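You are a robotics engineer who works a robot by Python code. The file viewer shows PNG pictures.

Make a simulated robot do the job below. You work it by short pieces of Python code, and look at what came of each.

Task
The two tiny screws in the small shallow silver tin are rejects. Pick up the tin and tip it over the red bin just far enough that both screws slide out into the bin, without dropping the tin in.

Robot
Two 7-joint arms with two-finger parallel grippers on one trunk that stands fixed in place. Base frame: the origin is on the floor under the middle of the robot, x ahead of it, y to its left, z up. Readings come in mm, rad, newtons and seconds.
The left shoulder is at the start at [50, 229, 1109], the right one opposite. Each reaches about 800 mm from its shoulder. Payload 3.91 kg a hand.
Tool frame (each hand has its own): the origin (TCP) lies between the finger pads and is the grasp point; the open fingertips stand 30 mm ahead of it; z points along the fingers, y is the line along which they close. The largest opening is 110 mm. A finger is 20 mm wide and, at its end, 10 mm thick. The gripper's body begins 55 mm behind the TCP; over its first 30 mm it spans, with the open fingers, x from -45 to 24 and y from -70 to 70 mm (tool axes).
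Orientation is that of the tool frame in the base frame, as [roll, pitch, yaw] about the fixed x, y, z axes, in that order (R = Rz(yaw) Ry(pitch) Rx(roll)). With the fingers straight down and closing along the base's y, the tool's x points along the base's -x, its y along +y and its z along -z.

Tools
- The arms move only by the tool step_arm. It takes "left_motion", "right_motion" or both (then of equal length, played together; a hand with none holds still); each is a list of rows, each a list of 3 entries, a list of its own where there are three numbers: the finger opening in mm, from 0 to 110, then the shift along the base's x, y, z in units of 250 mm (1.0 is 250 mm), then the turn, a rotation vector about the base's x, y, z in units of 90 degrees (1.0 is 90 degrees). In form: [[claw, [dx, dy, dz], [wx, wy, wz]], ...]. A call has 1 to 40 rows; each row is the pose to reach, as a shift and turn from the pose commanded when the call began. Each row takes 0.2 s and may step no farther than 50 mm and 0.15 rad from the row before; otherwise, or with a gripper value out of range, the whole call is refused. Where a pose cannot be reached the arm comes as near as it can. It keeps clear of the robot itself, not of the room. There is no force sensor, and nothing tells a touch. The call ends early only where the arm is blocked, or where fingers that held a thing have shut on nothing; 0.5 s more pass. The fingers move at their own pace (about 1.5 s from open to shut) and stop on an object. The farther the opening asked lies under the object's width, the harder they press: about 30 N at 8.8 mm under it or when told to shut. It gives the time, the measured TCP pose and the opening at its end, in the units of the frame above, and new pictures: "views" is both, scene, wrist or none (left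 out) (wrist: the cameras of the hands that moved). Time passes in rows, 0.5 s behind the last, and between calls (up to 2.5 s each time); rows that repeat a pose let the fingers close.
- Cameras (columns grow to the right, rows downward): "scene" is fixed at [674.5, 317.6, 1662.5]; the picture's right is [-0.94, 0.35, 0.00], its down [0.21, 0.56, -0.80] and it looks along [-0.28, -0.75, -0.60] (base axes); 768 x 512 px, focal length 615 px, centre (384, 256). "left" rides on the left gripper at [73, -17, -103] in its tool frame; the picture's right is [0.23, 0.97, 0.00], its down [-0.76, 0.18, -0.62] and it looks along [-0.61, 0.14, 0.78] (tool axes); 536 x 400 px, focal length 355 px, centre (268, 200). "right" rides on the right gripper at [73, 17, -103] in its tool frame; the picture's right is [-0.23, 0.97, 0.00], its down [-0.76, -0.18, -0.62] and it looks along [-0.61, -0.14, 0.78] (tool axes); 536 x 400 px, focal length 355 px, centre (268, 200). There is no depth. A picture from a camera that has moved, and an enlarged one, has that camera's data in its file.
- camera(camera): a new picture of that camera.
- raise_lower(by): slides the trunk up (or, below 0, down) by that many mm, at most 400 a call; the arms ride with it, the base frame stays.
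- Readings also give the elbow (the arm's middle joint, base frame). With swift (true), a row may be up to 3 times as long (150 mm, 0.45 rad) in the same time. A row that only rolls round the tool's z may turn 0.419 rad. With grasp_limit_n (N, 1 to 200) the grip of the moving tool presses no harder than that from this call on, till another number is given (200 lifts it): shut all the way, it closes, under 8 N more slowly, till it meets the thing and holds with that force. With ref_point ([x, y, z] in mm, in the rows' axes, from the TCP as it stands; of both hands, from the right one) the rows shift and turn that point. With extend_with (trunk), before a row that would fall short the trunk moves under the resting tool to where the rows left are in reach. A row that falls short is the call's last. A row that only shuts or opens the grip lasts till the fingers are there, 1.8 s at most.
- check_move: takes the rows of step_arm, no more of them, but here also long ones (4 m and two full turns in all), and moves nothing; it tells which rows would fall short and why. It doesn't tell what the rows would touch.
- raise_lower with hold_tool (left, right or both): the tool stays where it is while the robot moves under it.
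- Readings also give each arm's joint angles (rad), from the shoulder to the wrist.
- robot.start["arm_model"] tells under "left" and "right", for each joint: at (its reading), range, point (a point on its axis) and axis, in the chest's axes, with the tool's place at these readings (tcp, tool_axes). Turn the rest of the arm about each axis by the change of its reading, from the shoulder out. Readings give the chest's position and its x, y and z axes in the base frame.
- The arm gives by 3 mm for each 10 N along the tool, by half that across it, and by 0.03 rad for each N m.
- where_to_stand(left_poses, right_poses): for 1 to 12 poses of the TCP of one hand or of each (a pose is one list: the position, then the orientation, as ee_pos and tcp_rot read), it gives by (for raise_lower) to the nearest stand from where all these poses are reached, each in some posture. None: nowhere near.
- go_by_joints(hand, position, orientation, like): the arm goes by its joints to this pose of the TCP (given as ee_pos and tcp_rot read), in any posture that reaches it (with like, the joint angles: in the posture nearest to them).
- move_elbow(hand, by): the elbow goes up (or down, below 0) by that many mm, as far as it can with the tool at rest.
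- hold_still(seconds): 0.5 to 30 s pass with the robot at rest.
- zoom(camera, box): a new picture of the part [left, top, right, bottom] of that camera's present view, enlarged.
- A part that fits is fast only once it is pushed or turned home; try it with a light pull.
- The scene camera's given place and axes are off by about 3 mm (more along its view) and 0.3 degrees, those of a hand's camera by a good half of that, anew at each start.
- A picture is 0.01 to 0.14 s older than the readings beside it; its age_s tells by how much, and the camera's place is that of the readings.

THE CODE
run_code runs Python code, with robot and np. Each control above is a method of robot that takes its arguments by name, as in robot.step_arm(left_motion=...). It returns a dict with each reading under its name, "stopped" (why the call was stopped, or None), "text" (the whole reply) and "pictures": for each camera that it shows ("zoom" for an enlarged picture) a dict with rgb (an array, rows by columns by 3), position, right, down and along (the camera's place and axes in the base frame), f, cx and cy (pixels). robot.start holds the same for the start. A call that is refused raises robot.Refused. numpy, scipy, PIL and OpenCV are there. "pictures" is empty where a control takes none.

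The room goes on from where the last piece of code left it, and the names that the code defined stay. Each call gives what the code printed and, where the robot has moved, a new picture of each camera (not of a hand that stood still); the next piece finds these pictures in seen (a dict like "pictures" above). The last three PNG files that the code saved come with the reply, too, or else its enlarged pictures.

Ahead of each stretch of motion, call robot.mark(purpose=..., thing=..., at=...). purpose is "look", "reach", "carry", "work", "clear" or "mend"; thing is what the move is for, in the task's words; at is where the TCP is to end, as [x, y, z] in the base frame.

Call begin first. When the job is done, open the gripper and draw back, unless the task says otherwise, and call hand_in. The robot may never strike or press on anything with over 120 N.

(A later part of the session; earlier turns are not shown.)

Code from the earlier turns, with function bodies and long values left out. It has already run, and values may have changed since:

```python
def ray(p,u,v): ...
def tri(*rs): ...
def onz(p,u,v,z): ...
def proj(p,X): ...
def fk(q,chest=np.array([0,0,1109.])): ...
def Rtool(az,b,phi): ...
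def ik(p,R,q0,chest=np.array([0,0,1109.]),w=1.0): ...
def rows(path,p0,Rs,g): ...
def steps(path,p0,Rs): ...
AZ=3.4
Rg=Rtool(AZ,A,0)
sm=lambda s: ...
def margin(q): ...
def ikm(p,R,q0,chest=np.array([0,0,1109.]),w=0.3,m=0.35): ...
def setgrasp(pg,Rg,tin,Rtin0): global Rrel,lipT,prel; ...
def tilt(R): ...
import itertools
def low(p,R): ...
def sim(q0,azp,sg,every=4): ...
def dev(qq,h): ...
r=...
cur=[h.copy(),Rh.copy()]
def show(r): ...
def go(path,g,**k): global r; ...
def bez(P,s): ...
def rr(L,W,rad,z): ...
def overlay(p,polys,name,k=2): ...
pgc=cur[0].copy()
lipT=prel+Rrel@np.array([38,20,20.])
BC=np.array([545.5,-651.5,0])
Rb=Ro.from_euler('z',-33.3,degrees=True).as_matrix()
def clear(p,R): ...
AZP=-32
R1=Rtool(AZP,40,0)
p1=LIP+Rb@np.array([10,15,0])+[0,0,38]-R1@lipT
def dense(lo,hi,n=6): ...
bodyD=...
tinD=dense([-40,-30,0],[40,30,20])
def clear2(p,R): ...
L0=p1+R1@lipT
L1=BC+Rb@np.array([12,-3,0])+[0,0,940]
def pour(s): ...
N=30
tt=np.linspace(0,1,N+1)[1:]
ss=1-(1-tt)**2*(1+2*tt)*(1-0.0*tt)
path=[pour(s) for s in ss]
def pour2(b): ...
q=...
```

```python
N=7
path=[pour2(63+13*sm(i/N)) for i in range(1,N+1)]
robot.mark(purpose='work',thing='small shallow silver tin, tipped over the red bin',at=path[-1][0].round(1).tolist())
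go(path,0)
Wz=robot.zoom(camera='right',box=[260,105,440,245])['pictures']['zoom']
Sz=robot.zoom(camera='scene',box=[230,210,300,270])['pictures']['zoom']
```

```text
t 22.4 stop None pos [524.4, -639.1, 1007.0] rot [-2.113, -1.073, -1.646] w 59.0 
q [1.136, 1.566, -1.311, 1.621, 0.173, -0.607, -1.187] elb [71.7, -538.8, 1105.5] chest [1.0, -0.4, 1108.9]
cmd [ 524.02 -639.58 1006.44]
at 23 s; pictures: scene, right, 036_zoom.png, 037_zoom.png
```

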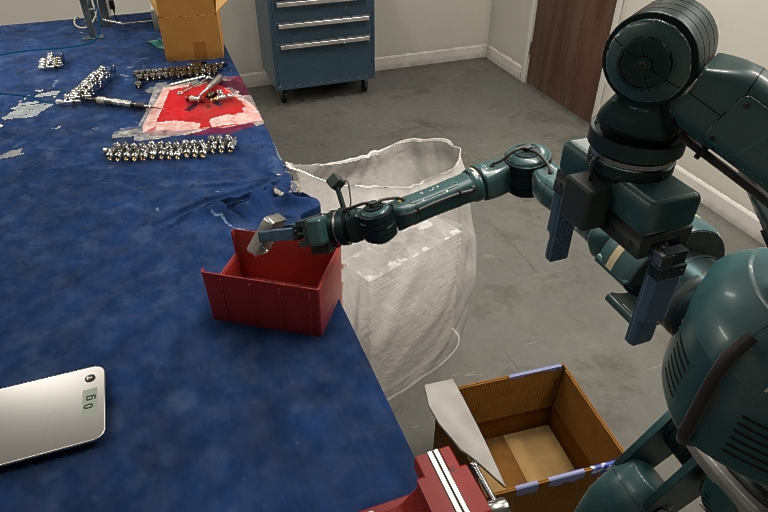

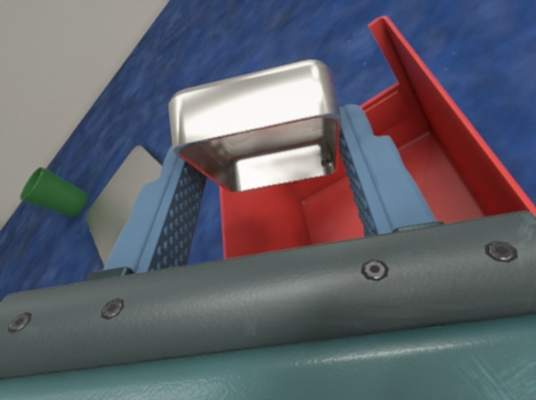

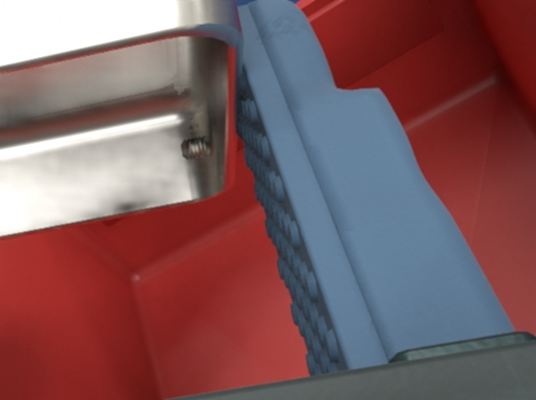

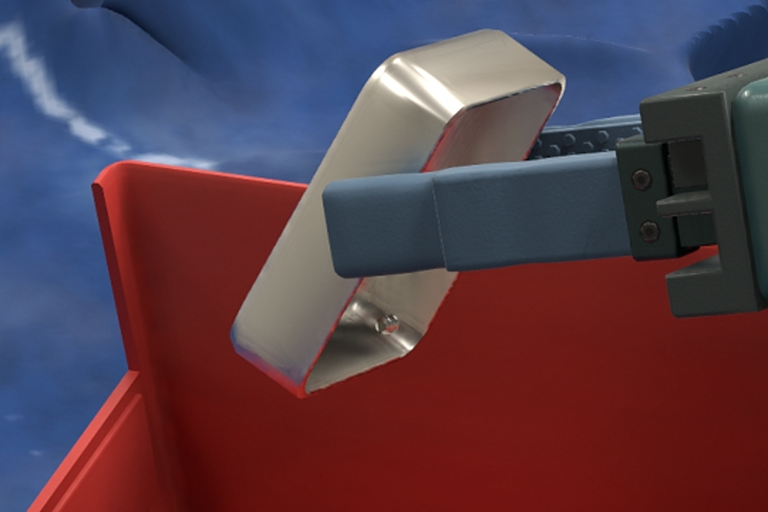

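```python
def pour3(b):
    p,R=pour2(b);return p+np.array([0,0,max(0,b-76)*0.9]),R
N=5
path=[pour3(76+9*sm(i/N)) for i in range(1,N+1)]
print([clear2(*x) for x in path],tilt(path[-1][1]))
robot.mark(purpose='work',thing='small shallow silver tin, tipped over the red bin',at=path[-1][0].round(1).tolist())
go(path,0)
Wz=robot.zoom(camera='right',box=[260,105,440,245])['pictures']['zoom']
Sz=robot.zoom(camera='scene',box=[230,205,300,265])['pictures']['zoom']
```

```text
[22, 22, 21, 21, 21] (np.float64(120.9), np.float64(-29.4))
t 24.2 stop None pos [517.7, -634.4, 1017.6] rot [-1.773, -1.128, -1.947] w 59.0 
q [1.096, 1.585, -1.34, 1.665, -0.197, -0.653, -0.846] elb [64.3, -536.9, 1103.9] chest [1.0, -0.5, 1108.9]
cmd [ 517.31 -635.38 1017.18]
at 24 s; pictures: scene, right, 040_zoom.png, 041_zoom.png
```

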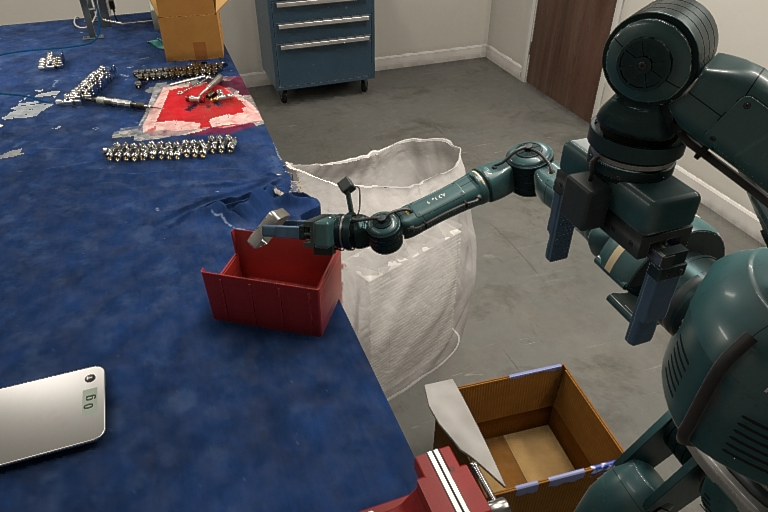

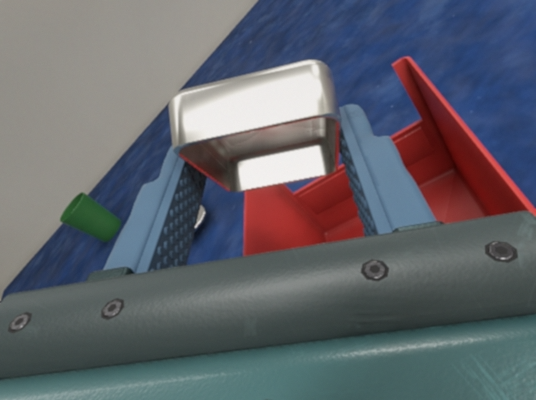

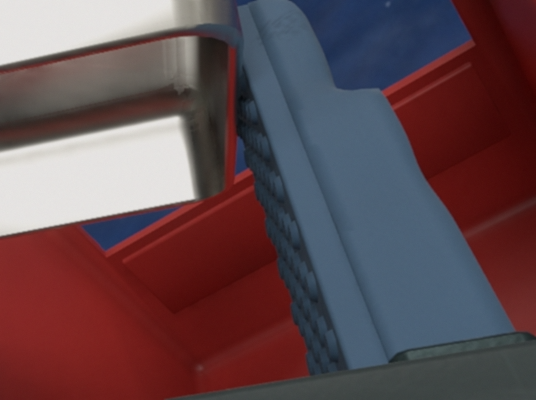

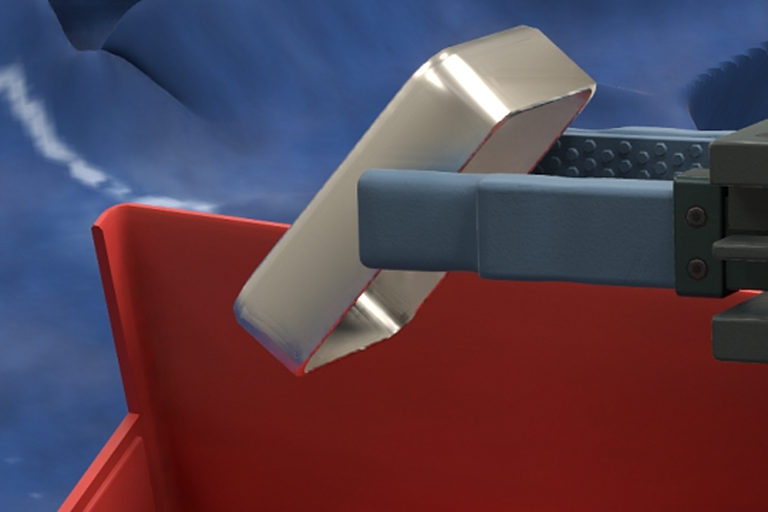

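```python
import cv2
mask=np.zeros((400,536),np.uint8)
for poly in ([(0,295),(536,208),(536,400),(0,400)],[(168,97),(325,58),(340,105),(336,172),(235,194),(172,150)],[(100,275),(140,185),(175,148),(208,175),(185,270)],[(338,102),(360,105),(395,140),(438,228),(365,238)]):
    cv2.fillPoly(mask,[np.array(poly)],1)
def cam(p,R): return dict(position=p+R@np.array([73,17,-103.]),right=R@np.array([-.227,.974,0]),down=R@np.array([-.761,-.177,-.624]),along=R@np.array([-.607,-.142,.782]),f=354.6,cx=268,cy=200)
G=np.array(list(itertools.product(np.linspace(-105,90,27),np.linspace(-64,64,17),[828.])))
Wt=np.exp(-((G[:,0]+25)/70)**2/2-(G[:,1]/45)**2/2)
def vis(p,R):
    c=cam(p,R);o=(c['position']-BC)@Rb;v=[]
    for g in G:
        u=proj(c,BC+Rb@g);k=g+(o-g)*(948-828)/(o[2]-828)
        v.append(0<=u[0]<536 and 0<=u[1]<400 and not mask[int(u[1]),int(u[0])] and abs(k[0])<110 and abs(k[1])<69)
    return np.array(v)
res=[]
for b in (30,35,40,45):
  for ph in (-140,-120,-100,-80,-60):
    for off in [(0,0,1025),(0,0,1050),(20,0,1030),(20,30,1035),(40,40,1040)]:
        p=BC+Rb@np.array(off,float);R=Rtool(AZP,b,ph);v=vis(p,R);res.append((round((v*Wt).sum()/Wt.sum(),2),b,ph,off))
res.sort(reverse=True)
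for x in res[:25]:print(x)
```

```text
(np.float64(0.83), 35, -120, (0, 0, 1050))
(np.float64(0.82), 30, -120, (0, 0, 1050))
(np.float64(0.78), 40, -120, (0, 0, 1050))
(np.float64(0.78), 30, -120, (20, 0, 1030))
(np.float64(0.77), 35, -120, (0, 0, 1025))
(np.float64(0.77), 30, -120, (0, 0, 1025))
(np.float64(0.76), 30, -140, (40, 40, 1040))
(np.float64(0.74), 40, -120, (0, 0, 1025))
(np.float64(0.74), 35, -120, (20, 0, 1030))
(np.float64(0.73), 30, -140, (20, 30, 1035))
(np.float64(0.71), 30, -120, (20, 30, 1035))
(np.float64(0.7), 45, -120, (0, 0, 1050))
(np.float64(0.69), 35, -140, (20, 30, 1035))
(np.float64(0.67), 45, -120, (0, 0, 1025))
(np.float64(0.67), 40, -120, (20, 0, 1030))
(np.float64(0.66), 35, -140, (40, 40, 1040))
(np.float64(0.65), 35, -120, (20, 30, 1035))
(np.float64(0.65), 30, -100, (0, 0, 1025))
(np.float64(0.64), 30, -100, (0, 0, 1050))
(np.float64(0.61), 40, -140, (20, 30, 1035))
(np.float64(0.61), 35, -100, (0, 0, 1025))
(np.float64(0.6), 30, -100, (20, 0, 1030))
(np.float64(0.58), 35, -100, (0, 0, 1050))
(np.float64(0.58), 30, -120, (40, 40, 1040))
(np.float64(0.57), 45, -120, (20, 0, 1030))
at 24 s; pictures: none, as the robot has not moved
```

```python
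pv=BC+Rb@np.array([-3,0,1045.])
N=10
path=[]
for i in range(1,N+1):
    s=0.35*i/N+0.65*sm(i/N);path.append((cur[0]+(pv-cur[0])*s,Rtool(AZP,85-46*s,-155+35*s)))
print([clear2(*x) for x in path],steps(path,*cur))
c=robot.check_move(right_motion=rows(path,*cur,0));print(c['text'])
if 'short' not in c['text'] and min(clear2(*x) for x in path)>15:
    robot.mark(purpose='carry',thing='small shallow silver tin, turned back upright',at=pv.round(1).tolist())
    go(path,0)
    Wz=robot.zoom(camera='right',box=[170,60,536,300])['pictures']['zoom']
```

```text
[24, 29, 35, 42, 50, 53, 54, 54, 55, 55] [np.float64(5.317848825375783), 0.13233532573872875]
every row is in reach
t 26.9 stop None pos [543.5, -650.3, 1044.3] rot [-2.53, -0.322, -1.706] w 59.0 
q [1.452, 1.264, -1.103, 1.131, 1.124, -1.239, -1.702] elb [159.2, -519.4, 1105.8] chest [1.0, 0.7, 1110.5]
cmd [ 542.99 -649.85 1045.  ]
at 27 s; pictures: scene, right, 045_zoom.png
```

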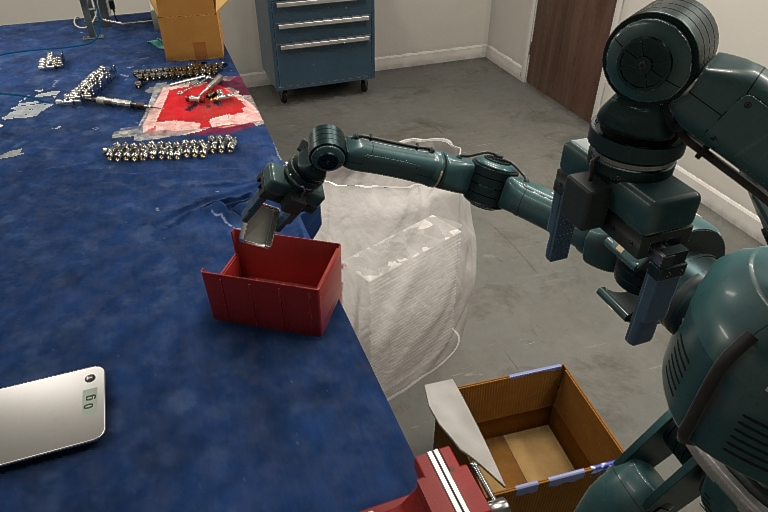

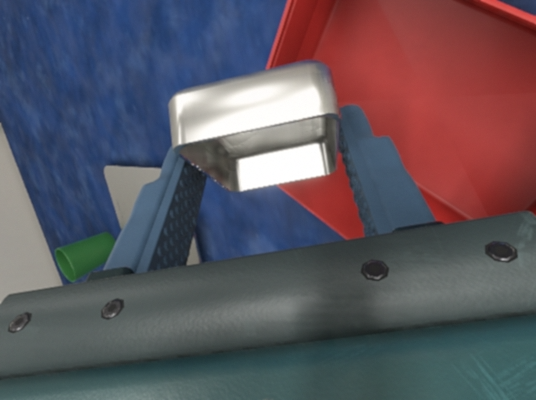

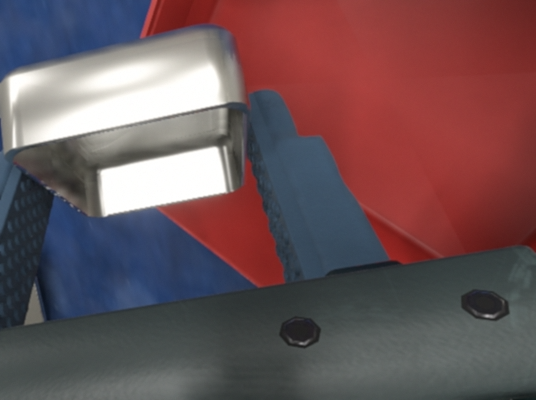

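```python
Wz=robot.zoom(camera='right',box=[270,0,536,230])['pictures']['zoom']
polys=[]
for x in (-110,-75,-40,0,40,80): polys.append((np.array([[x,-68,828.],[x,68,828]])@Rb.T+BC,'yellow' if x else 'lime'))
for y in (-68,68): polys.append((np.array([[-110,y,828.],[100,y,828]])@Rb.T+BC,'cyan'))
overlay(Wz,polys,'w.png')
Sz=robot.zoom(camera='scene',box=[170,170,400,350])['pictures']['zoom']
overlay(Sz,[],'s.png')
```

```text
at 27 s; pictures: w.png, s.png
```

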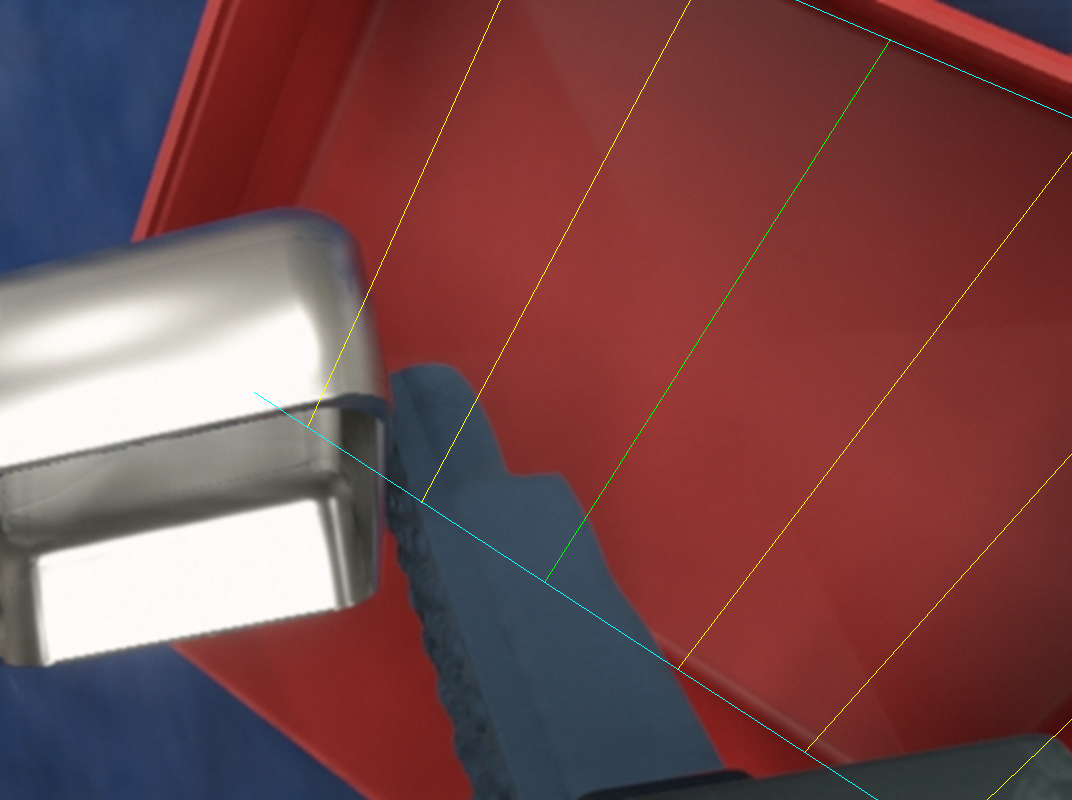

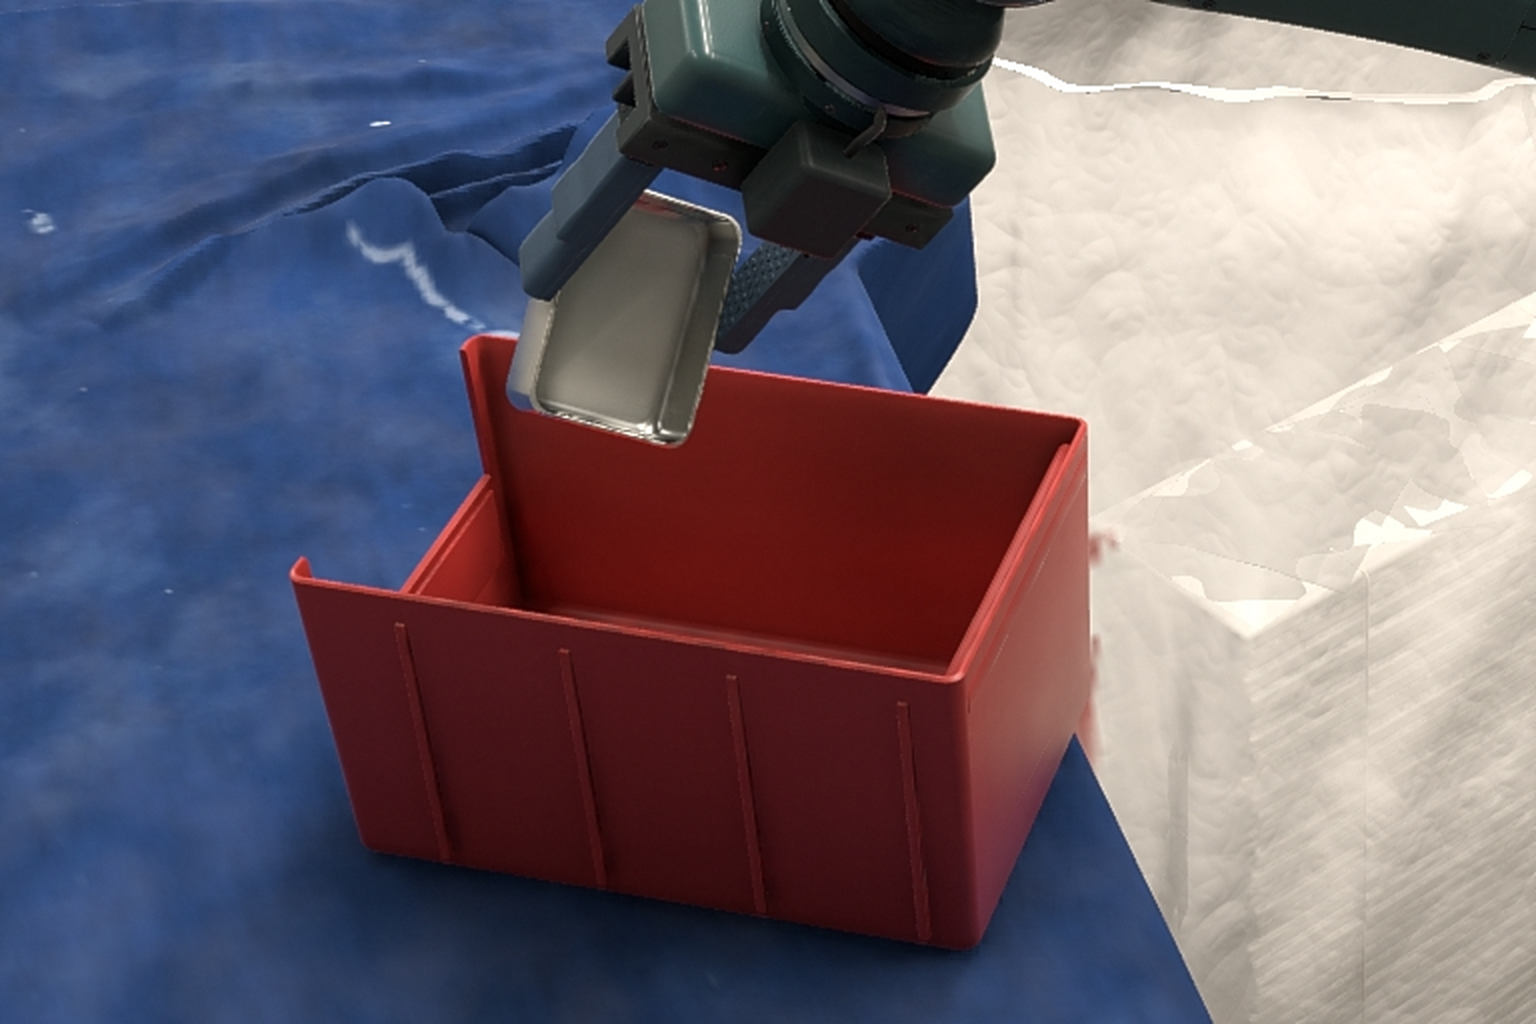

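```python
G=np.array(list(itertools.product(np.linspace(-107,100,24),np.linspace(-65,65,14),[828.])))
def vis(p,R):
    c=cam(p,R);o=(c['position']-BC)@Rb
    d=G@Rb.T+BC-c['position'];z=d@c['along'];u=268+354.6*(d@c['right'])/z;v=200+354.6*(d@c['down'])/z
    k=G+(o-G)*(948-828)/(o[2]-828)
    ok=(u>=3)&(u<533)&(v>=3)&(v<400)&(abs(k[:,0])<109)&(abs(k[:,1])<69)
    return ok&(mask[np.clip(v,0,399).astype(int),np.clip(u,0,535).astype(int)]==0)
v0=vis(*cur);un=(~v0)&(G[:,0]<-20)
print(un.sum(),(~v0).sum())
res=[]
for az in (-45,-32,-20):
 for b in (25,32,39):
  for ph in (-120,-110,-100,-90,-75,-60,-45):
    for dx in (-60,-40,-20,0):
     for dy in (0,25,50,75,100):
      for dz in (0,25):
        p=cur[0]+[dx,dy,dz];R=Rtool(az,b,ph);v=vis(p,R);res.append((round(float((v&un).sum()/un.sum()),2),az,b,ph,dx,dy,dz))
good=[x for x in res if x[0]>=0.97]
good.sort(key=lambda x:abs(x[4])*1.0+x[6]+abs(x[2]-39)*2+max(0,-32-x[1])*2-0.2*x[3])
for x in good[:25]:print(x)
```

```text
53 123
at 27 s; pictures: none, as the robot has not moved
```

```python
res.sort(reverse=True)
for x in res[:15]:print(x)
res2=[]
for az in (-45,-32,-20,-5):
 for b in (15,25,32,39):
  for ph in (-135,-120,-110,-100,-90,-75):
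    for dx in (-100,-80,-60,-40,-20):
     for dy in (0,25,50,75):
      for dz in (0,25,50):
        p=cur[0]+[dx,dy,dz];R=Rtool(az,b,ph);v=vis(p,R);res2.append((round(float((v&un).sum()/un.sum()),2),az,b,ph,dx,dy,dz,int((~(v|v0)).sum())))
res2.sort(reverse=True);print()
for x in res2[:40]:print(x)
print((cam(*cur)['position']-BC)@Rb)
```

```text
(0.96, -45, 25, -120, -20, 0, 25)
(0.94, -32, 32, -120, -40, 25, 25)
(0.94, -32, 32, -120, -40, 25, 0)
(0.92, -32, 25, -120, 0, 0, 25)
(0.91, -20, 25, -120, 0, 0, 25)
(0.91, -32, 25, -120, 0, 0, 0)
(0.91, -45, 32, -120, -40, 25, 25)
(0.89, -20, 25, -120, 0, 25, 25)
(0.89, -45, 32, -120, -40, 25, 0)
(0.87, -20, 32, -120, -20, 25, 25)
(0.87, -20, 25, -120, -20, 25, 25)
(0.87, -45, 39, -120, -40, 25, 25)
(0.87, -45, 39, -120, -40, 25, 0)
(0.87, -45, 32, -120, -20, 0, 25)
(0.87, -45, 32, -120, -20, 0, 0)

(0.98, -45, 32, -135, -20, 50, 50, 58)
(0.96, -32, 32, -120, -40, 25, 50, 56)
(0.96, -45, 25, -120, -20, 0, 25, 64)
(0.94, -32, 32, -120, -40, 25, 25, 58)
(0.94, -32, 32, -120, -40, 25, 0, 59)
(0.94, -45, 39, -135, -40, 50, 50, 62)
(0.94, -45, 32, -135, -20, 50, 25, 59)
(0.94, -45, 32, -135, -20, 25, 50, 62)
(0.94, -45, 25, -120, -20, 0, 50, 67)
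(0.92, -32, 39, -135, -40, 75, 50, 38)
(0.92, -32, 32, -135, -20, 50, 50, 49)
(0.92, -45, 39, -135, -20, 25, 50, 52)
(0.92, -45, 39, -135, -40, 50, 25, 66)
(0.92, -45, 39, -135, -40, 50, 0, 69)
(0.92, -45, 32, -135, -20, 50, 0, 60)
(0.92, -45, 32, -135, -20, 25, 25, 66)
(0.92, -45, 32, -135, -20, 25, 0, 70)
(0.91, -5, 32, -120, -40, 50, 50, 54)
(0.91, -5, 32, -135, -40, 75, 50, 58)
(0.91, -5, 25, -120, -40, 25, 0, 50)
(0.91, -5, 25, -135, -20, 75, 50, 62)
(0.91, -20, 39, -135, -60, 75, 50, 40)
(0.91, -20, 25, -120, -20, 25, 50, 42)
(0.91, -32, 32, -135, -20, 75, 50, 36)
(0.91, -45, 39, -135, -20, 50, 50, 68)
(0.91, -45, 39, -135, -40, 25, 50, 49)
(0.91, -45, 39, -135, -40, 25, 25, 51)
(0.91, -45, 32, -120, -40, 25, 50, 72)
(0.91, -45, 32, -120, -40, 25, 25, 72)
(0.91, -45, 32, -135, -20, 0, 50, 48)
(0.91, -45, 32, -135, -20, 0, 25, 51)
(0.91, -45, 32, -135, -40, 50, 50, 63)
(0.89, -5, 39, -135, -80, 75, 50, 58)
(0.89, -5, 39, -135, -80, 75, 25, 60)
(0.89, -5, 32, -135, -40, 75, 25, 60)
(0.89, -5, 32, -135, -60, 75, 50, 63)
(0.89, -5, 32, -135, -60, 75, 0, 65)
(0.89, -5, 32, -135, -60, 50, 50, 56)
(0.89, -5, 25, -120, -20, 50, 50, 58)
(0.89, -5, 25, -135, -20, 75, 25, 63)
[ -49.26  -72.79 1138.75]
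at 27 s; pictures: none, as the robot has not moved
```

```python
pv2=cur[0]+[-40,25,5]
N=4
path=[(cur[0]+(pv2-cur[0])*sm(i/N),Rtool(AZP,39-7*sm(i/N),-120)) for i in range(1,N+1)]
print([clear2(*x) for x in path])
robot.mark(purpose='look',thing='two tiny screws in the red bin',at=pv2.round(1).tolist())
go(path,0)
Wz=robot.zoom(camera='right',box=[270,0,536,230])['pictures']['zoom']
overlay(Wz,[],'w.png')
```

```text
[56, 57, 59, 58]
t 28.1 stop None pos [501.8, -625.2, 1051.4] rot [-2.649, -0.268, -1.673] w 59.0 
q [1.457, 1.342, -1.084, 1.281, 1.189, -1.422, -1.651] elb [138.3, -528.8, 1111.6] chest [0.9, 0.7, 1110.5]
cmd [ 502.99 -624.85 1050.  ]
at 28 s; pictures: scene, right, w.png
```

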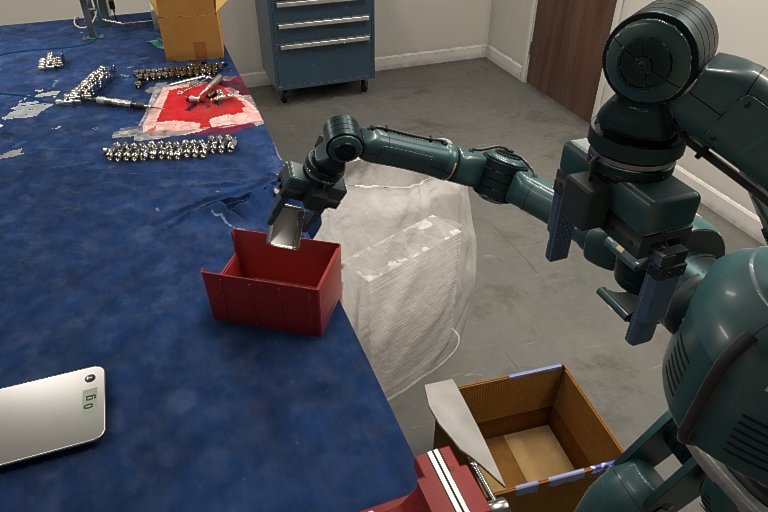

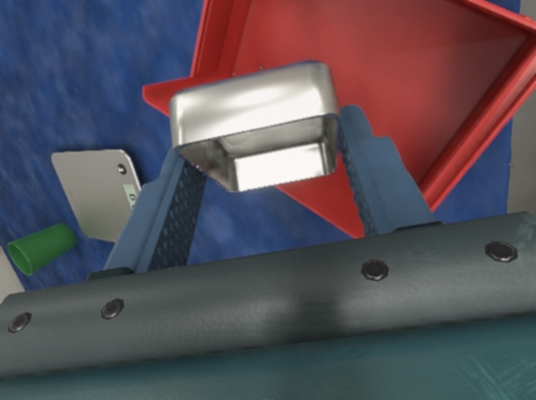

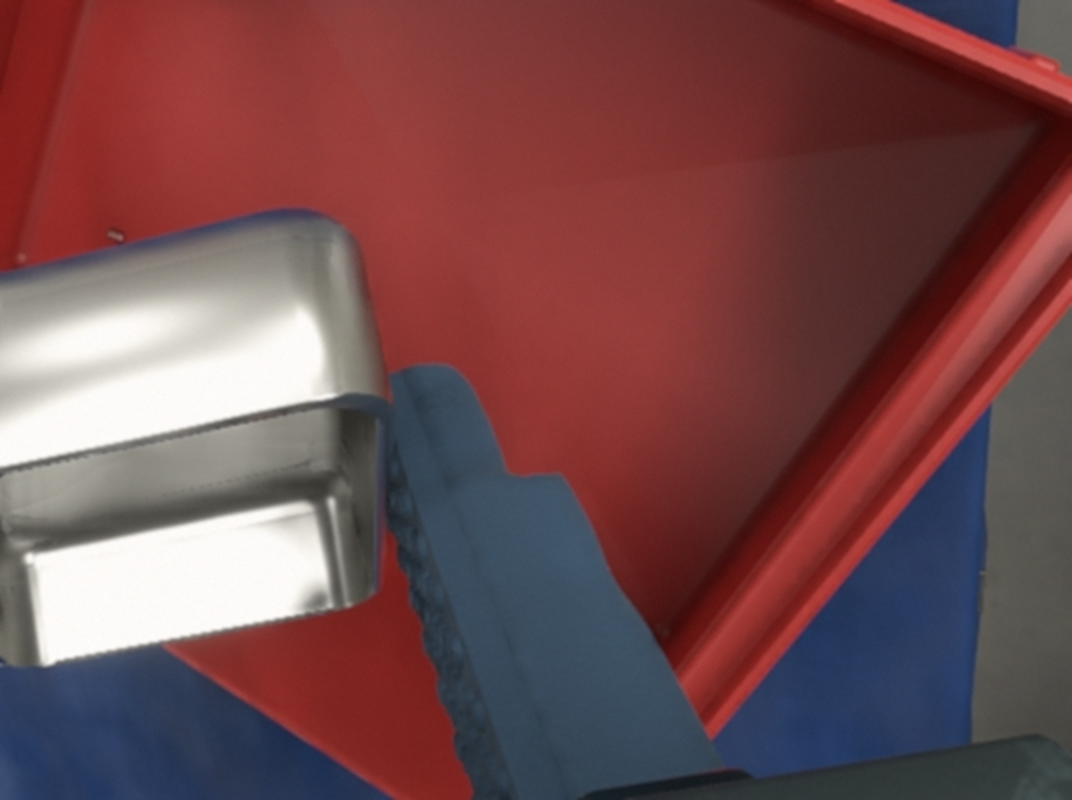

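```python
print((onz(Wz,117/2,236/2,829)-BC)@Rb)
Wa=robot.zoom(camera='right',box=[215,20,315,95])['pictures']['zoom']
Wb=robot.zoom(camera='right',box=[390,130,490,205])['pictures']['zoom']
Wc=robot.zoom(camera='right',box=[436,0,536,120])['pictures']['zoom']
v1=vis(*cur);un=~(v0|v1)
print('\n'.join(''.join('#' if k else '.' for k in row) for row in un.reshape(24,14).T))
# way back
above=pgc+[0,0,12]
ctrl=[cur[0].copy(),cur[0]+[40,40,10],pgc+[0,0,215],above]
def back(s):
    k=min(1,s/0.7);k=1-(1-k)**1.6
    return bez(ctrl,s),Rtool(AZP+(AZ-AZP)*sm(min(1,s/0.9)),32+8*k,-120*(1-k))
unL=un&(G[:,1]>0)
for s in np.linspace(0,1,41)[:20]:
    p,R=back(s);v=vis(p,R);print(round(s,2),p,clear2(p,R),(v&unL).sum(),unL.sum(),(v&un).sum(),un.sum())
```

```text
[ 78.76  43.48 829.  ]
.......#......##########
.................#######
....................####
.......................#
........................
........................
........................
........................
........................
........................
................##......
............########....
...........###########..
.##.......#############.
0.0 [ 502.99 -624.85 1050.  ] 58 0 36 0 59
0.02 [ 506.22 -621.47 1050.75] 54 3 36 3 59
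0.05 [ 509.9  -617.35 1051.48] 49 17 36 17 59
0.08 [ 513.98 -612.54 1052.17] 43 27 36 27 59
0.1 [ 518.46 -607.07 1052.81] 39 35 36 35 59
0.12 [ 523.3  -601.   1053.37] 36 36 36 36 59
0.15 [ 528.47 -594.36 1053.83] 38 25 36 25 59
0.18 [ 533.94 -587.19 1054.17] 41 6 36 6 59
0.2 [ 539.7  -579.55 1054.38] 47 0 36 0 59
0.22 [ 545.71 -571.47 1054.42] 54 0 36 0 59
0.25 [ 551.94 -562.99 1054.29] 58 0 36 0 59
0.28 [ 558.37 -554.16 1053.97] 64 0 36 0 59
0.3 [ 564.97 -545.02 1053.42] 69 0 36 0 59
0.32 [ 571.71 -535.61 1052.63] 72 0 36 0 59
0.35 [ 578.57 -525.98 1051.59] 78 0 36 0 59
0.38 [ 585.52 -516.17 1050.26] 83 0 36 0 59
0.4 [ 592.53 -506.22 1048.64] 86 0 36 0 59
0.43 [ 599.57 -496.17 1046.7 ] 88 0 36 0 59
0.45 [ 606.62 -486.08 1044.42] 92 0 36 0 59
0.48 [ 613.64 -475.97 1041.78] 98 0 36 0 59
at 28 s; pictures: 052_zoom.png, 053_zoom.png, 054_zoom.png
```

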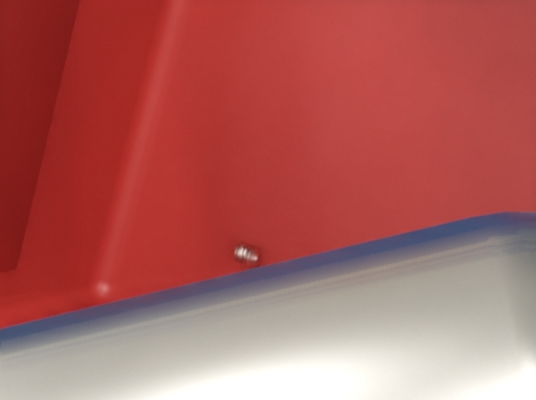

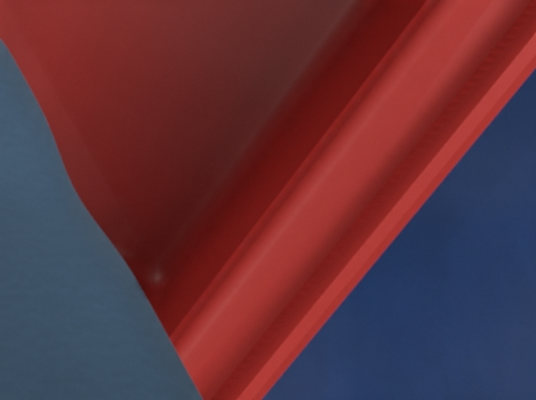

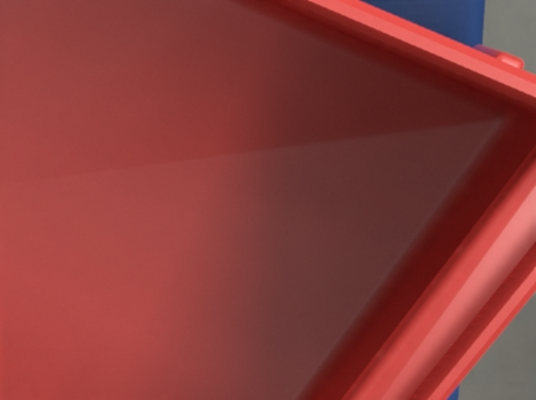

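```python
N=6
path=[back(0.118*sm(i/N)) for i in range(1,N+1)]
print(steps(path,*cur))
robot.mark(purpose='carry',thing='small shallow silver tin',at=pgc.round(1).tolist())
go(path,0)
Wz=robot.zoom(camera='right',box=[220,0,536,200])['pictures']['zoom']
overlay(Wz,[],'w.png')
```

```text
[np.float64(7.585234948385608), 0.1263908008591707]
t 29.7 stop None pos [521.4, -601.6, 1051.8] rot [-2.547, 0.009, -2.109] w 59.0 
q [1.422, 1.309, -1.044, 1.323, 1.155, -1.401, -1.077] elb [150.7, -524.5, 1107.3] chest [1.0, 0.6, 1110.5]
cmd [ 521.91 -602.76 1053.22]
at 30 s; pictures: scene, right, w.png
```

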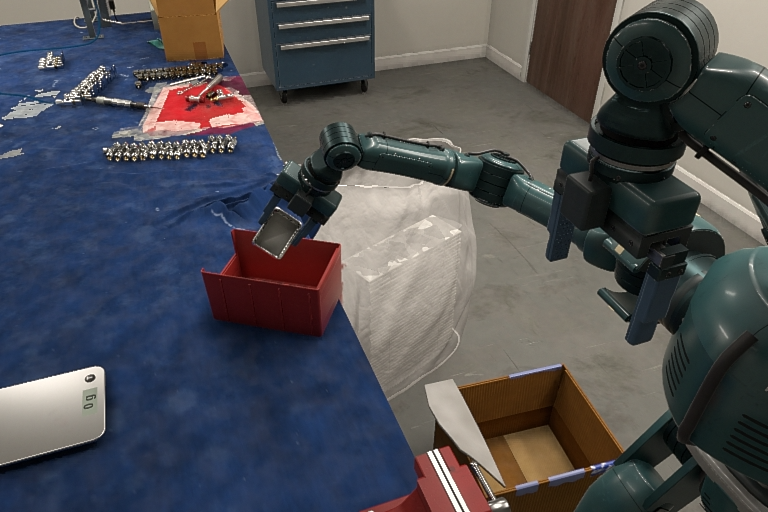

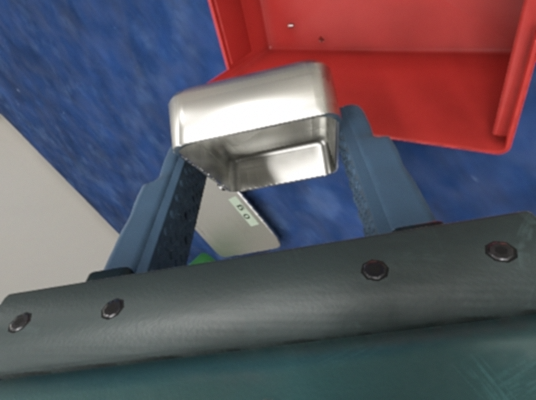

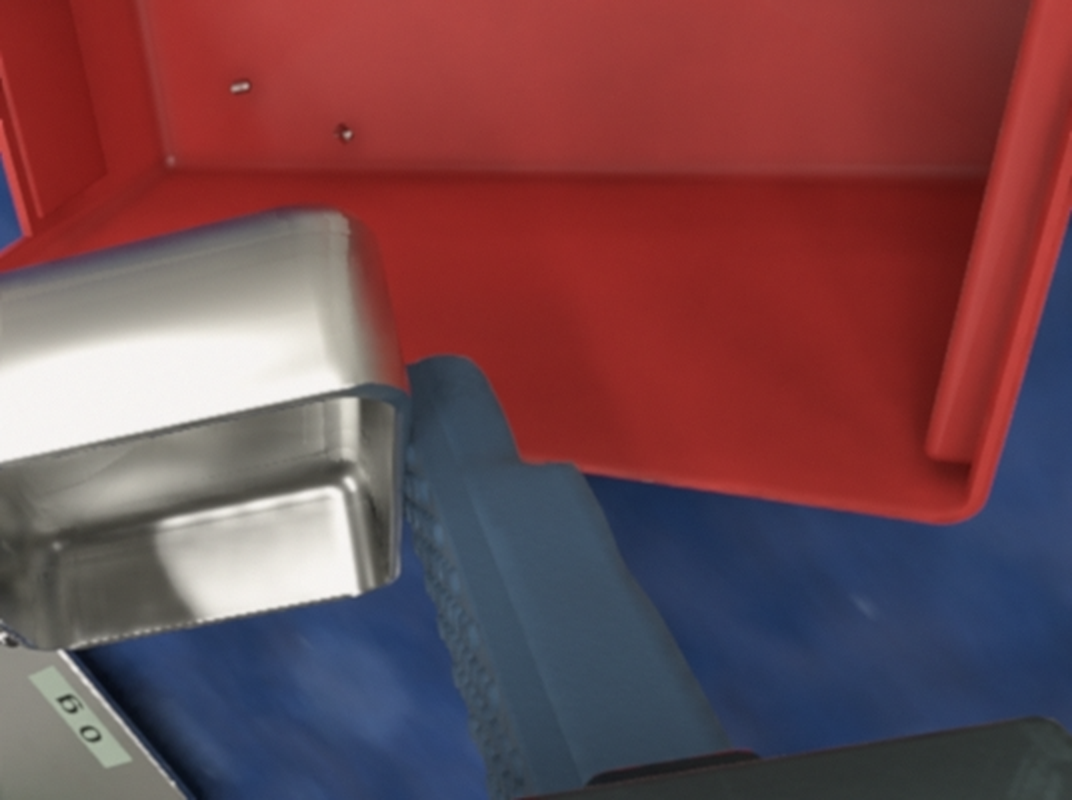

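```python
ctrl[-1]=pgc.copy()
N=26
path=[back(0.118+0.882*(1-(1-t)**2.3*(1+1.7*t))) for t in np.linspace(0,1,N+1)[1:]]
st=steps(path,*cur);cl=[clear2(*x) for x in path];print(st,cl,[round(p[2],1) for p,_ in path[-8:]])
c=robot.check_move(right_motion=rows(path,*cur,0));print(c['text'])
if 'short' not in c['text'] and min(cl)>20 and st[1]<0.149:
    robot.mark(purpose='carry',thing='small shallow silver tin',at=pgc.round(1).tolist())
    go(path,0)
    Sz=robot.zoom(camera='scene',box=[140,380,320,500])['pictures']['zoom']
```

```text
[np.float64(25.235331034297793), 0.12369526017175714] [37, 40, 48, 57, 66, 72, 83, 87, 96, 110, 128, 130, 136, 144, 151, 156, 158, 159, 160, 161, 162, 163, 162, 160, 159, 159] [np.float64(912.0), np.float64(897.6), np.float64(884.7), np.float64(873.9), np.float64(865.5), np.float64(859.8), np.float64(856.6), np.float64(855.8)]
every row is in reach
t 35.2 stop None pos [708.6, -337.4, 856.3] rot [-3.141, 0.7, -3.084] w 59.0 
q [1.171, 0.646, -1.129, 0.967, 1.037, -0.859, 0.262] elb [291.9, -401.7, 1014.5] chest [-0.7, -0.1, 1109.1]
cmd [ 708.26 -336.92  855.78]
at 35 s; pictures: scene, right, 060_zoom.png
```

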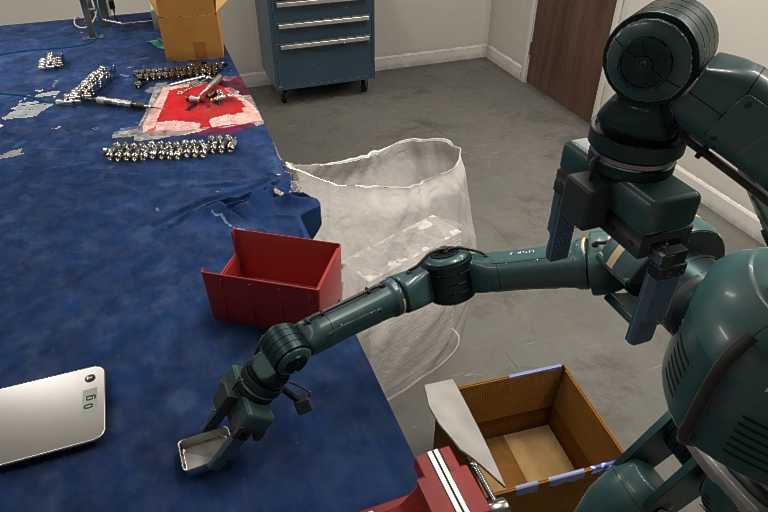

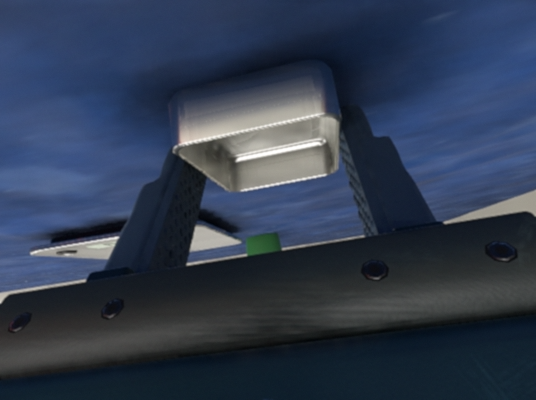

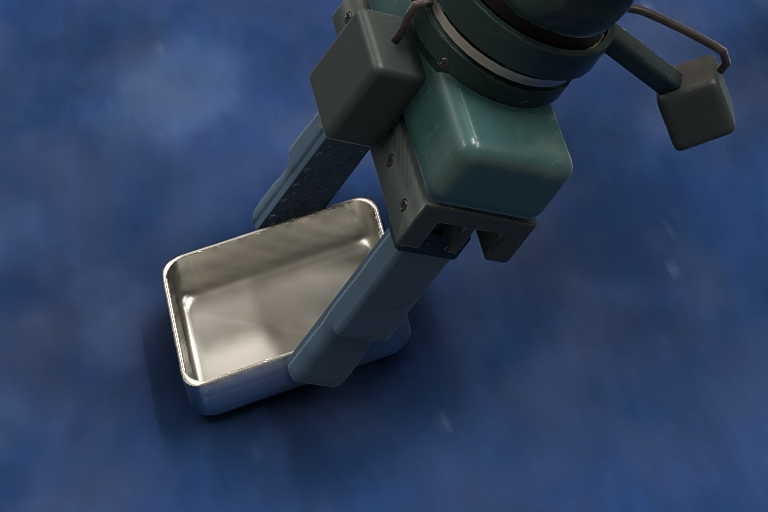

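```python
end=pgc-190*Rg[:,2]
N=8
path=[(pgc,Rg)]+[(pgc+(end-pgc)*sm(i/N),Rg) for i in range(1,N+1)]
robot.mark(purpose='clear',thing='small shallow silver tin',at=end.round(1).tolist())
go(path,85)
a=robot.zoom(camera='scene',box=[150,405,270,495])
b=robot.zoom(camera='scene',box=[180,210,380,350])
```

```text
t 38.0 stop None pos [586.2, -344.5, 1001.4] rot [-3.141, 0.7, -3.084] w 85.1 
q [1.258, 1.068, -1.038, 1.698, 1.107, -1.227, 0.529] elb [212.2, -492.9, 1072.4] chest [-0.6, -0.1, 1109.5]
cmd [ 586.34 -344.16 1001.33]
at 38 s; pictures: scene, right, 063_zoom.png, 064_zoom.png
```

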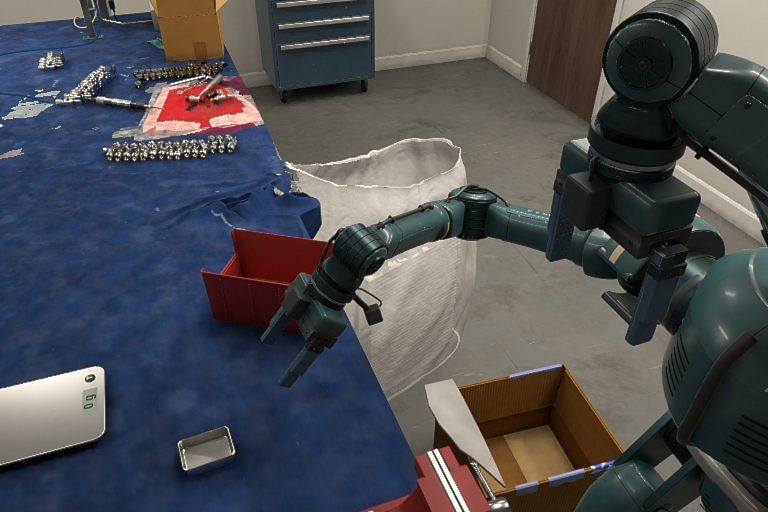

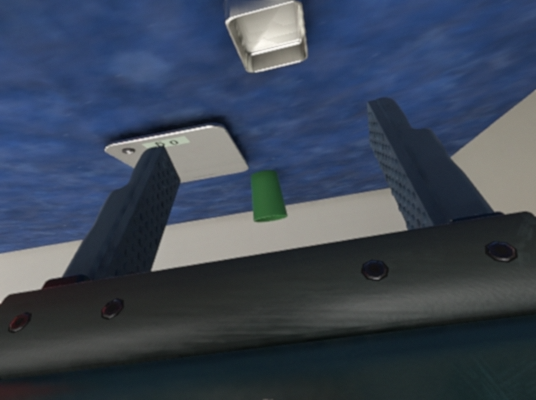

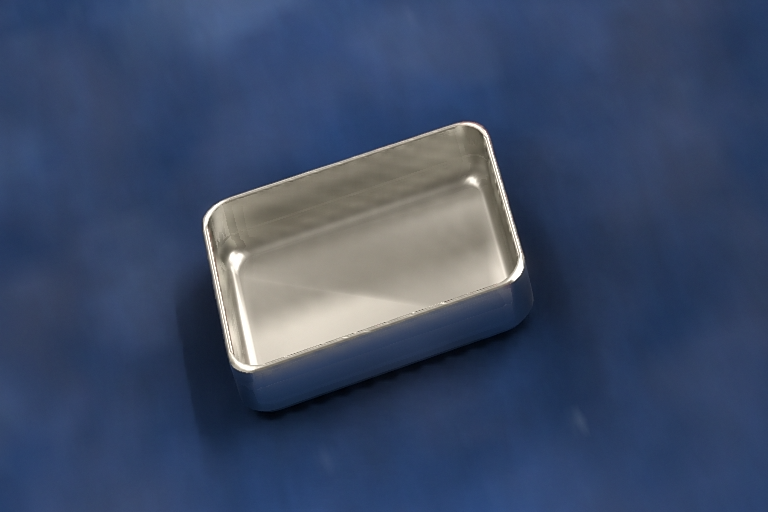

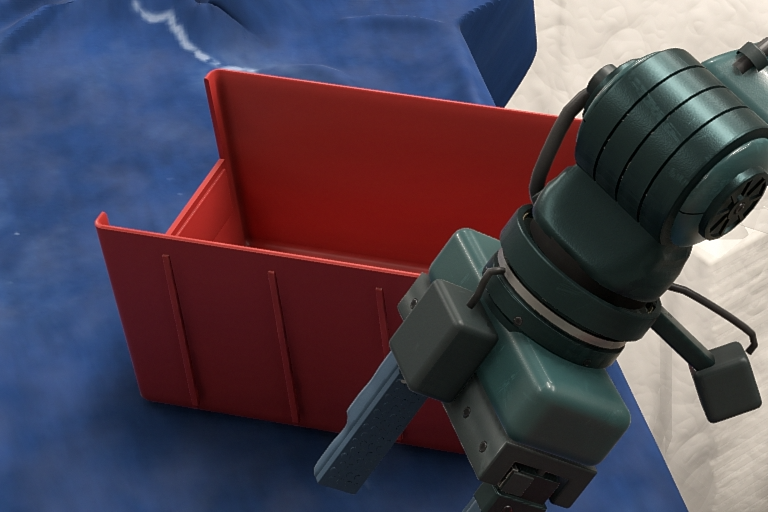

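Request:
hand_in()

```text
Handed in.
```

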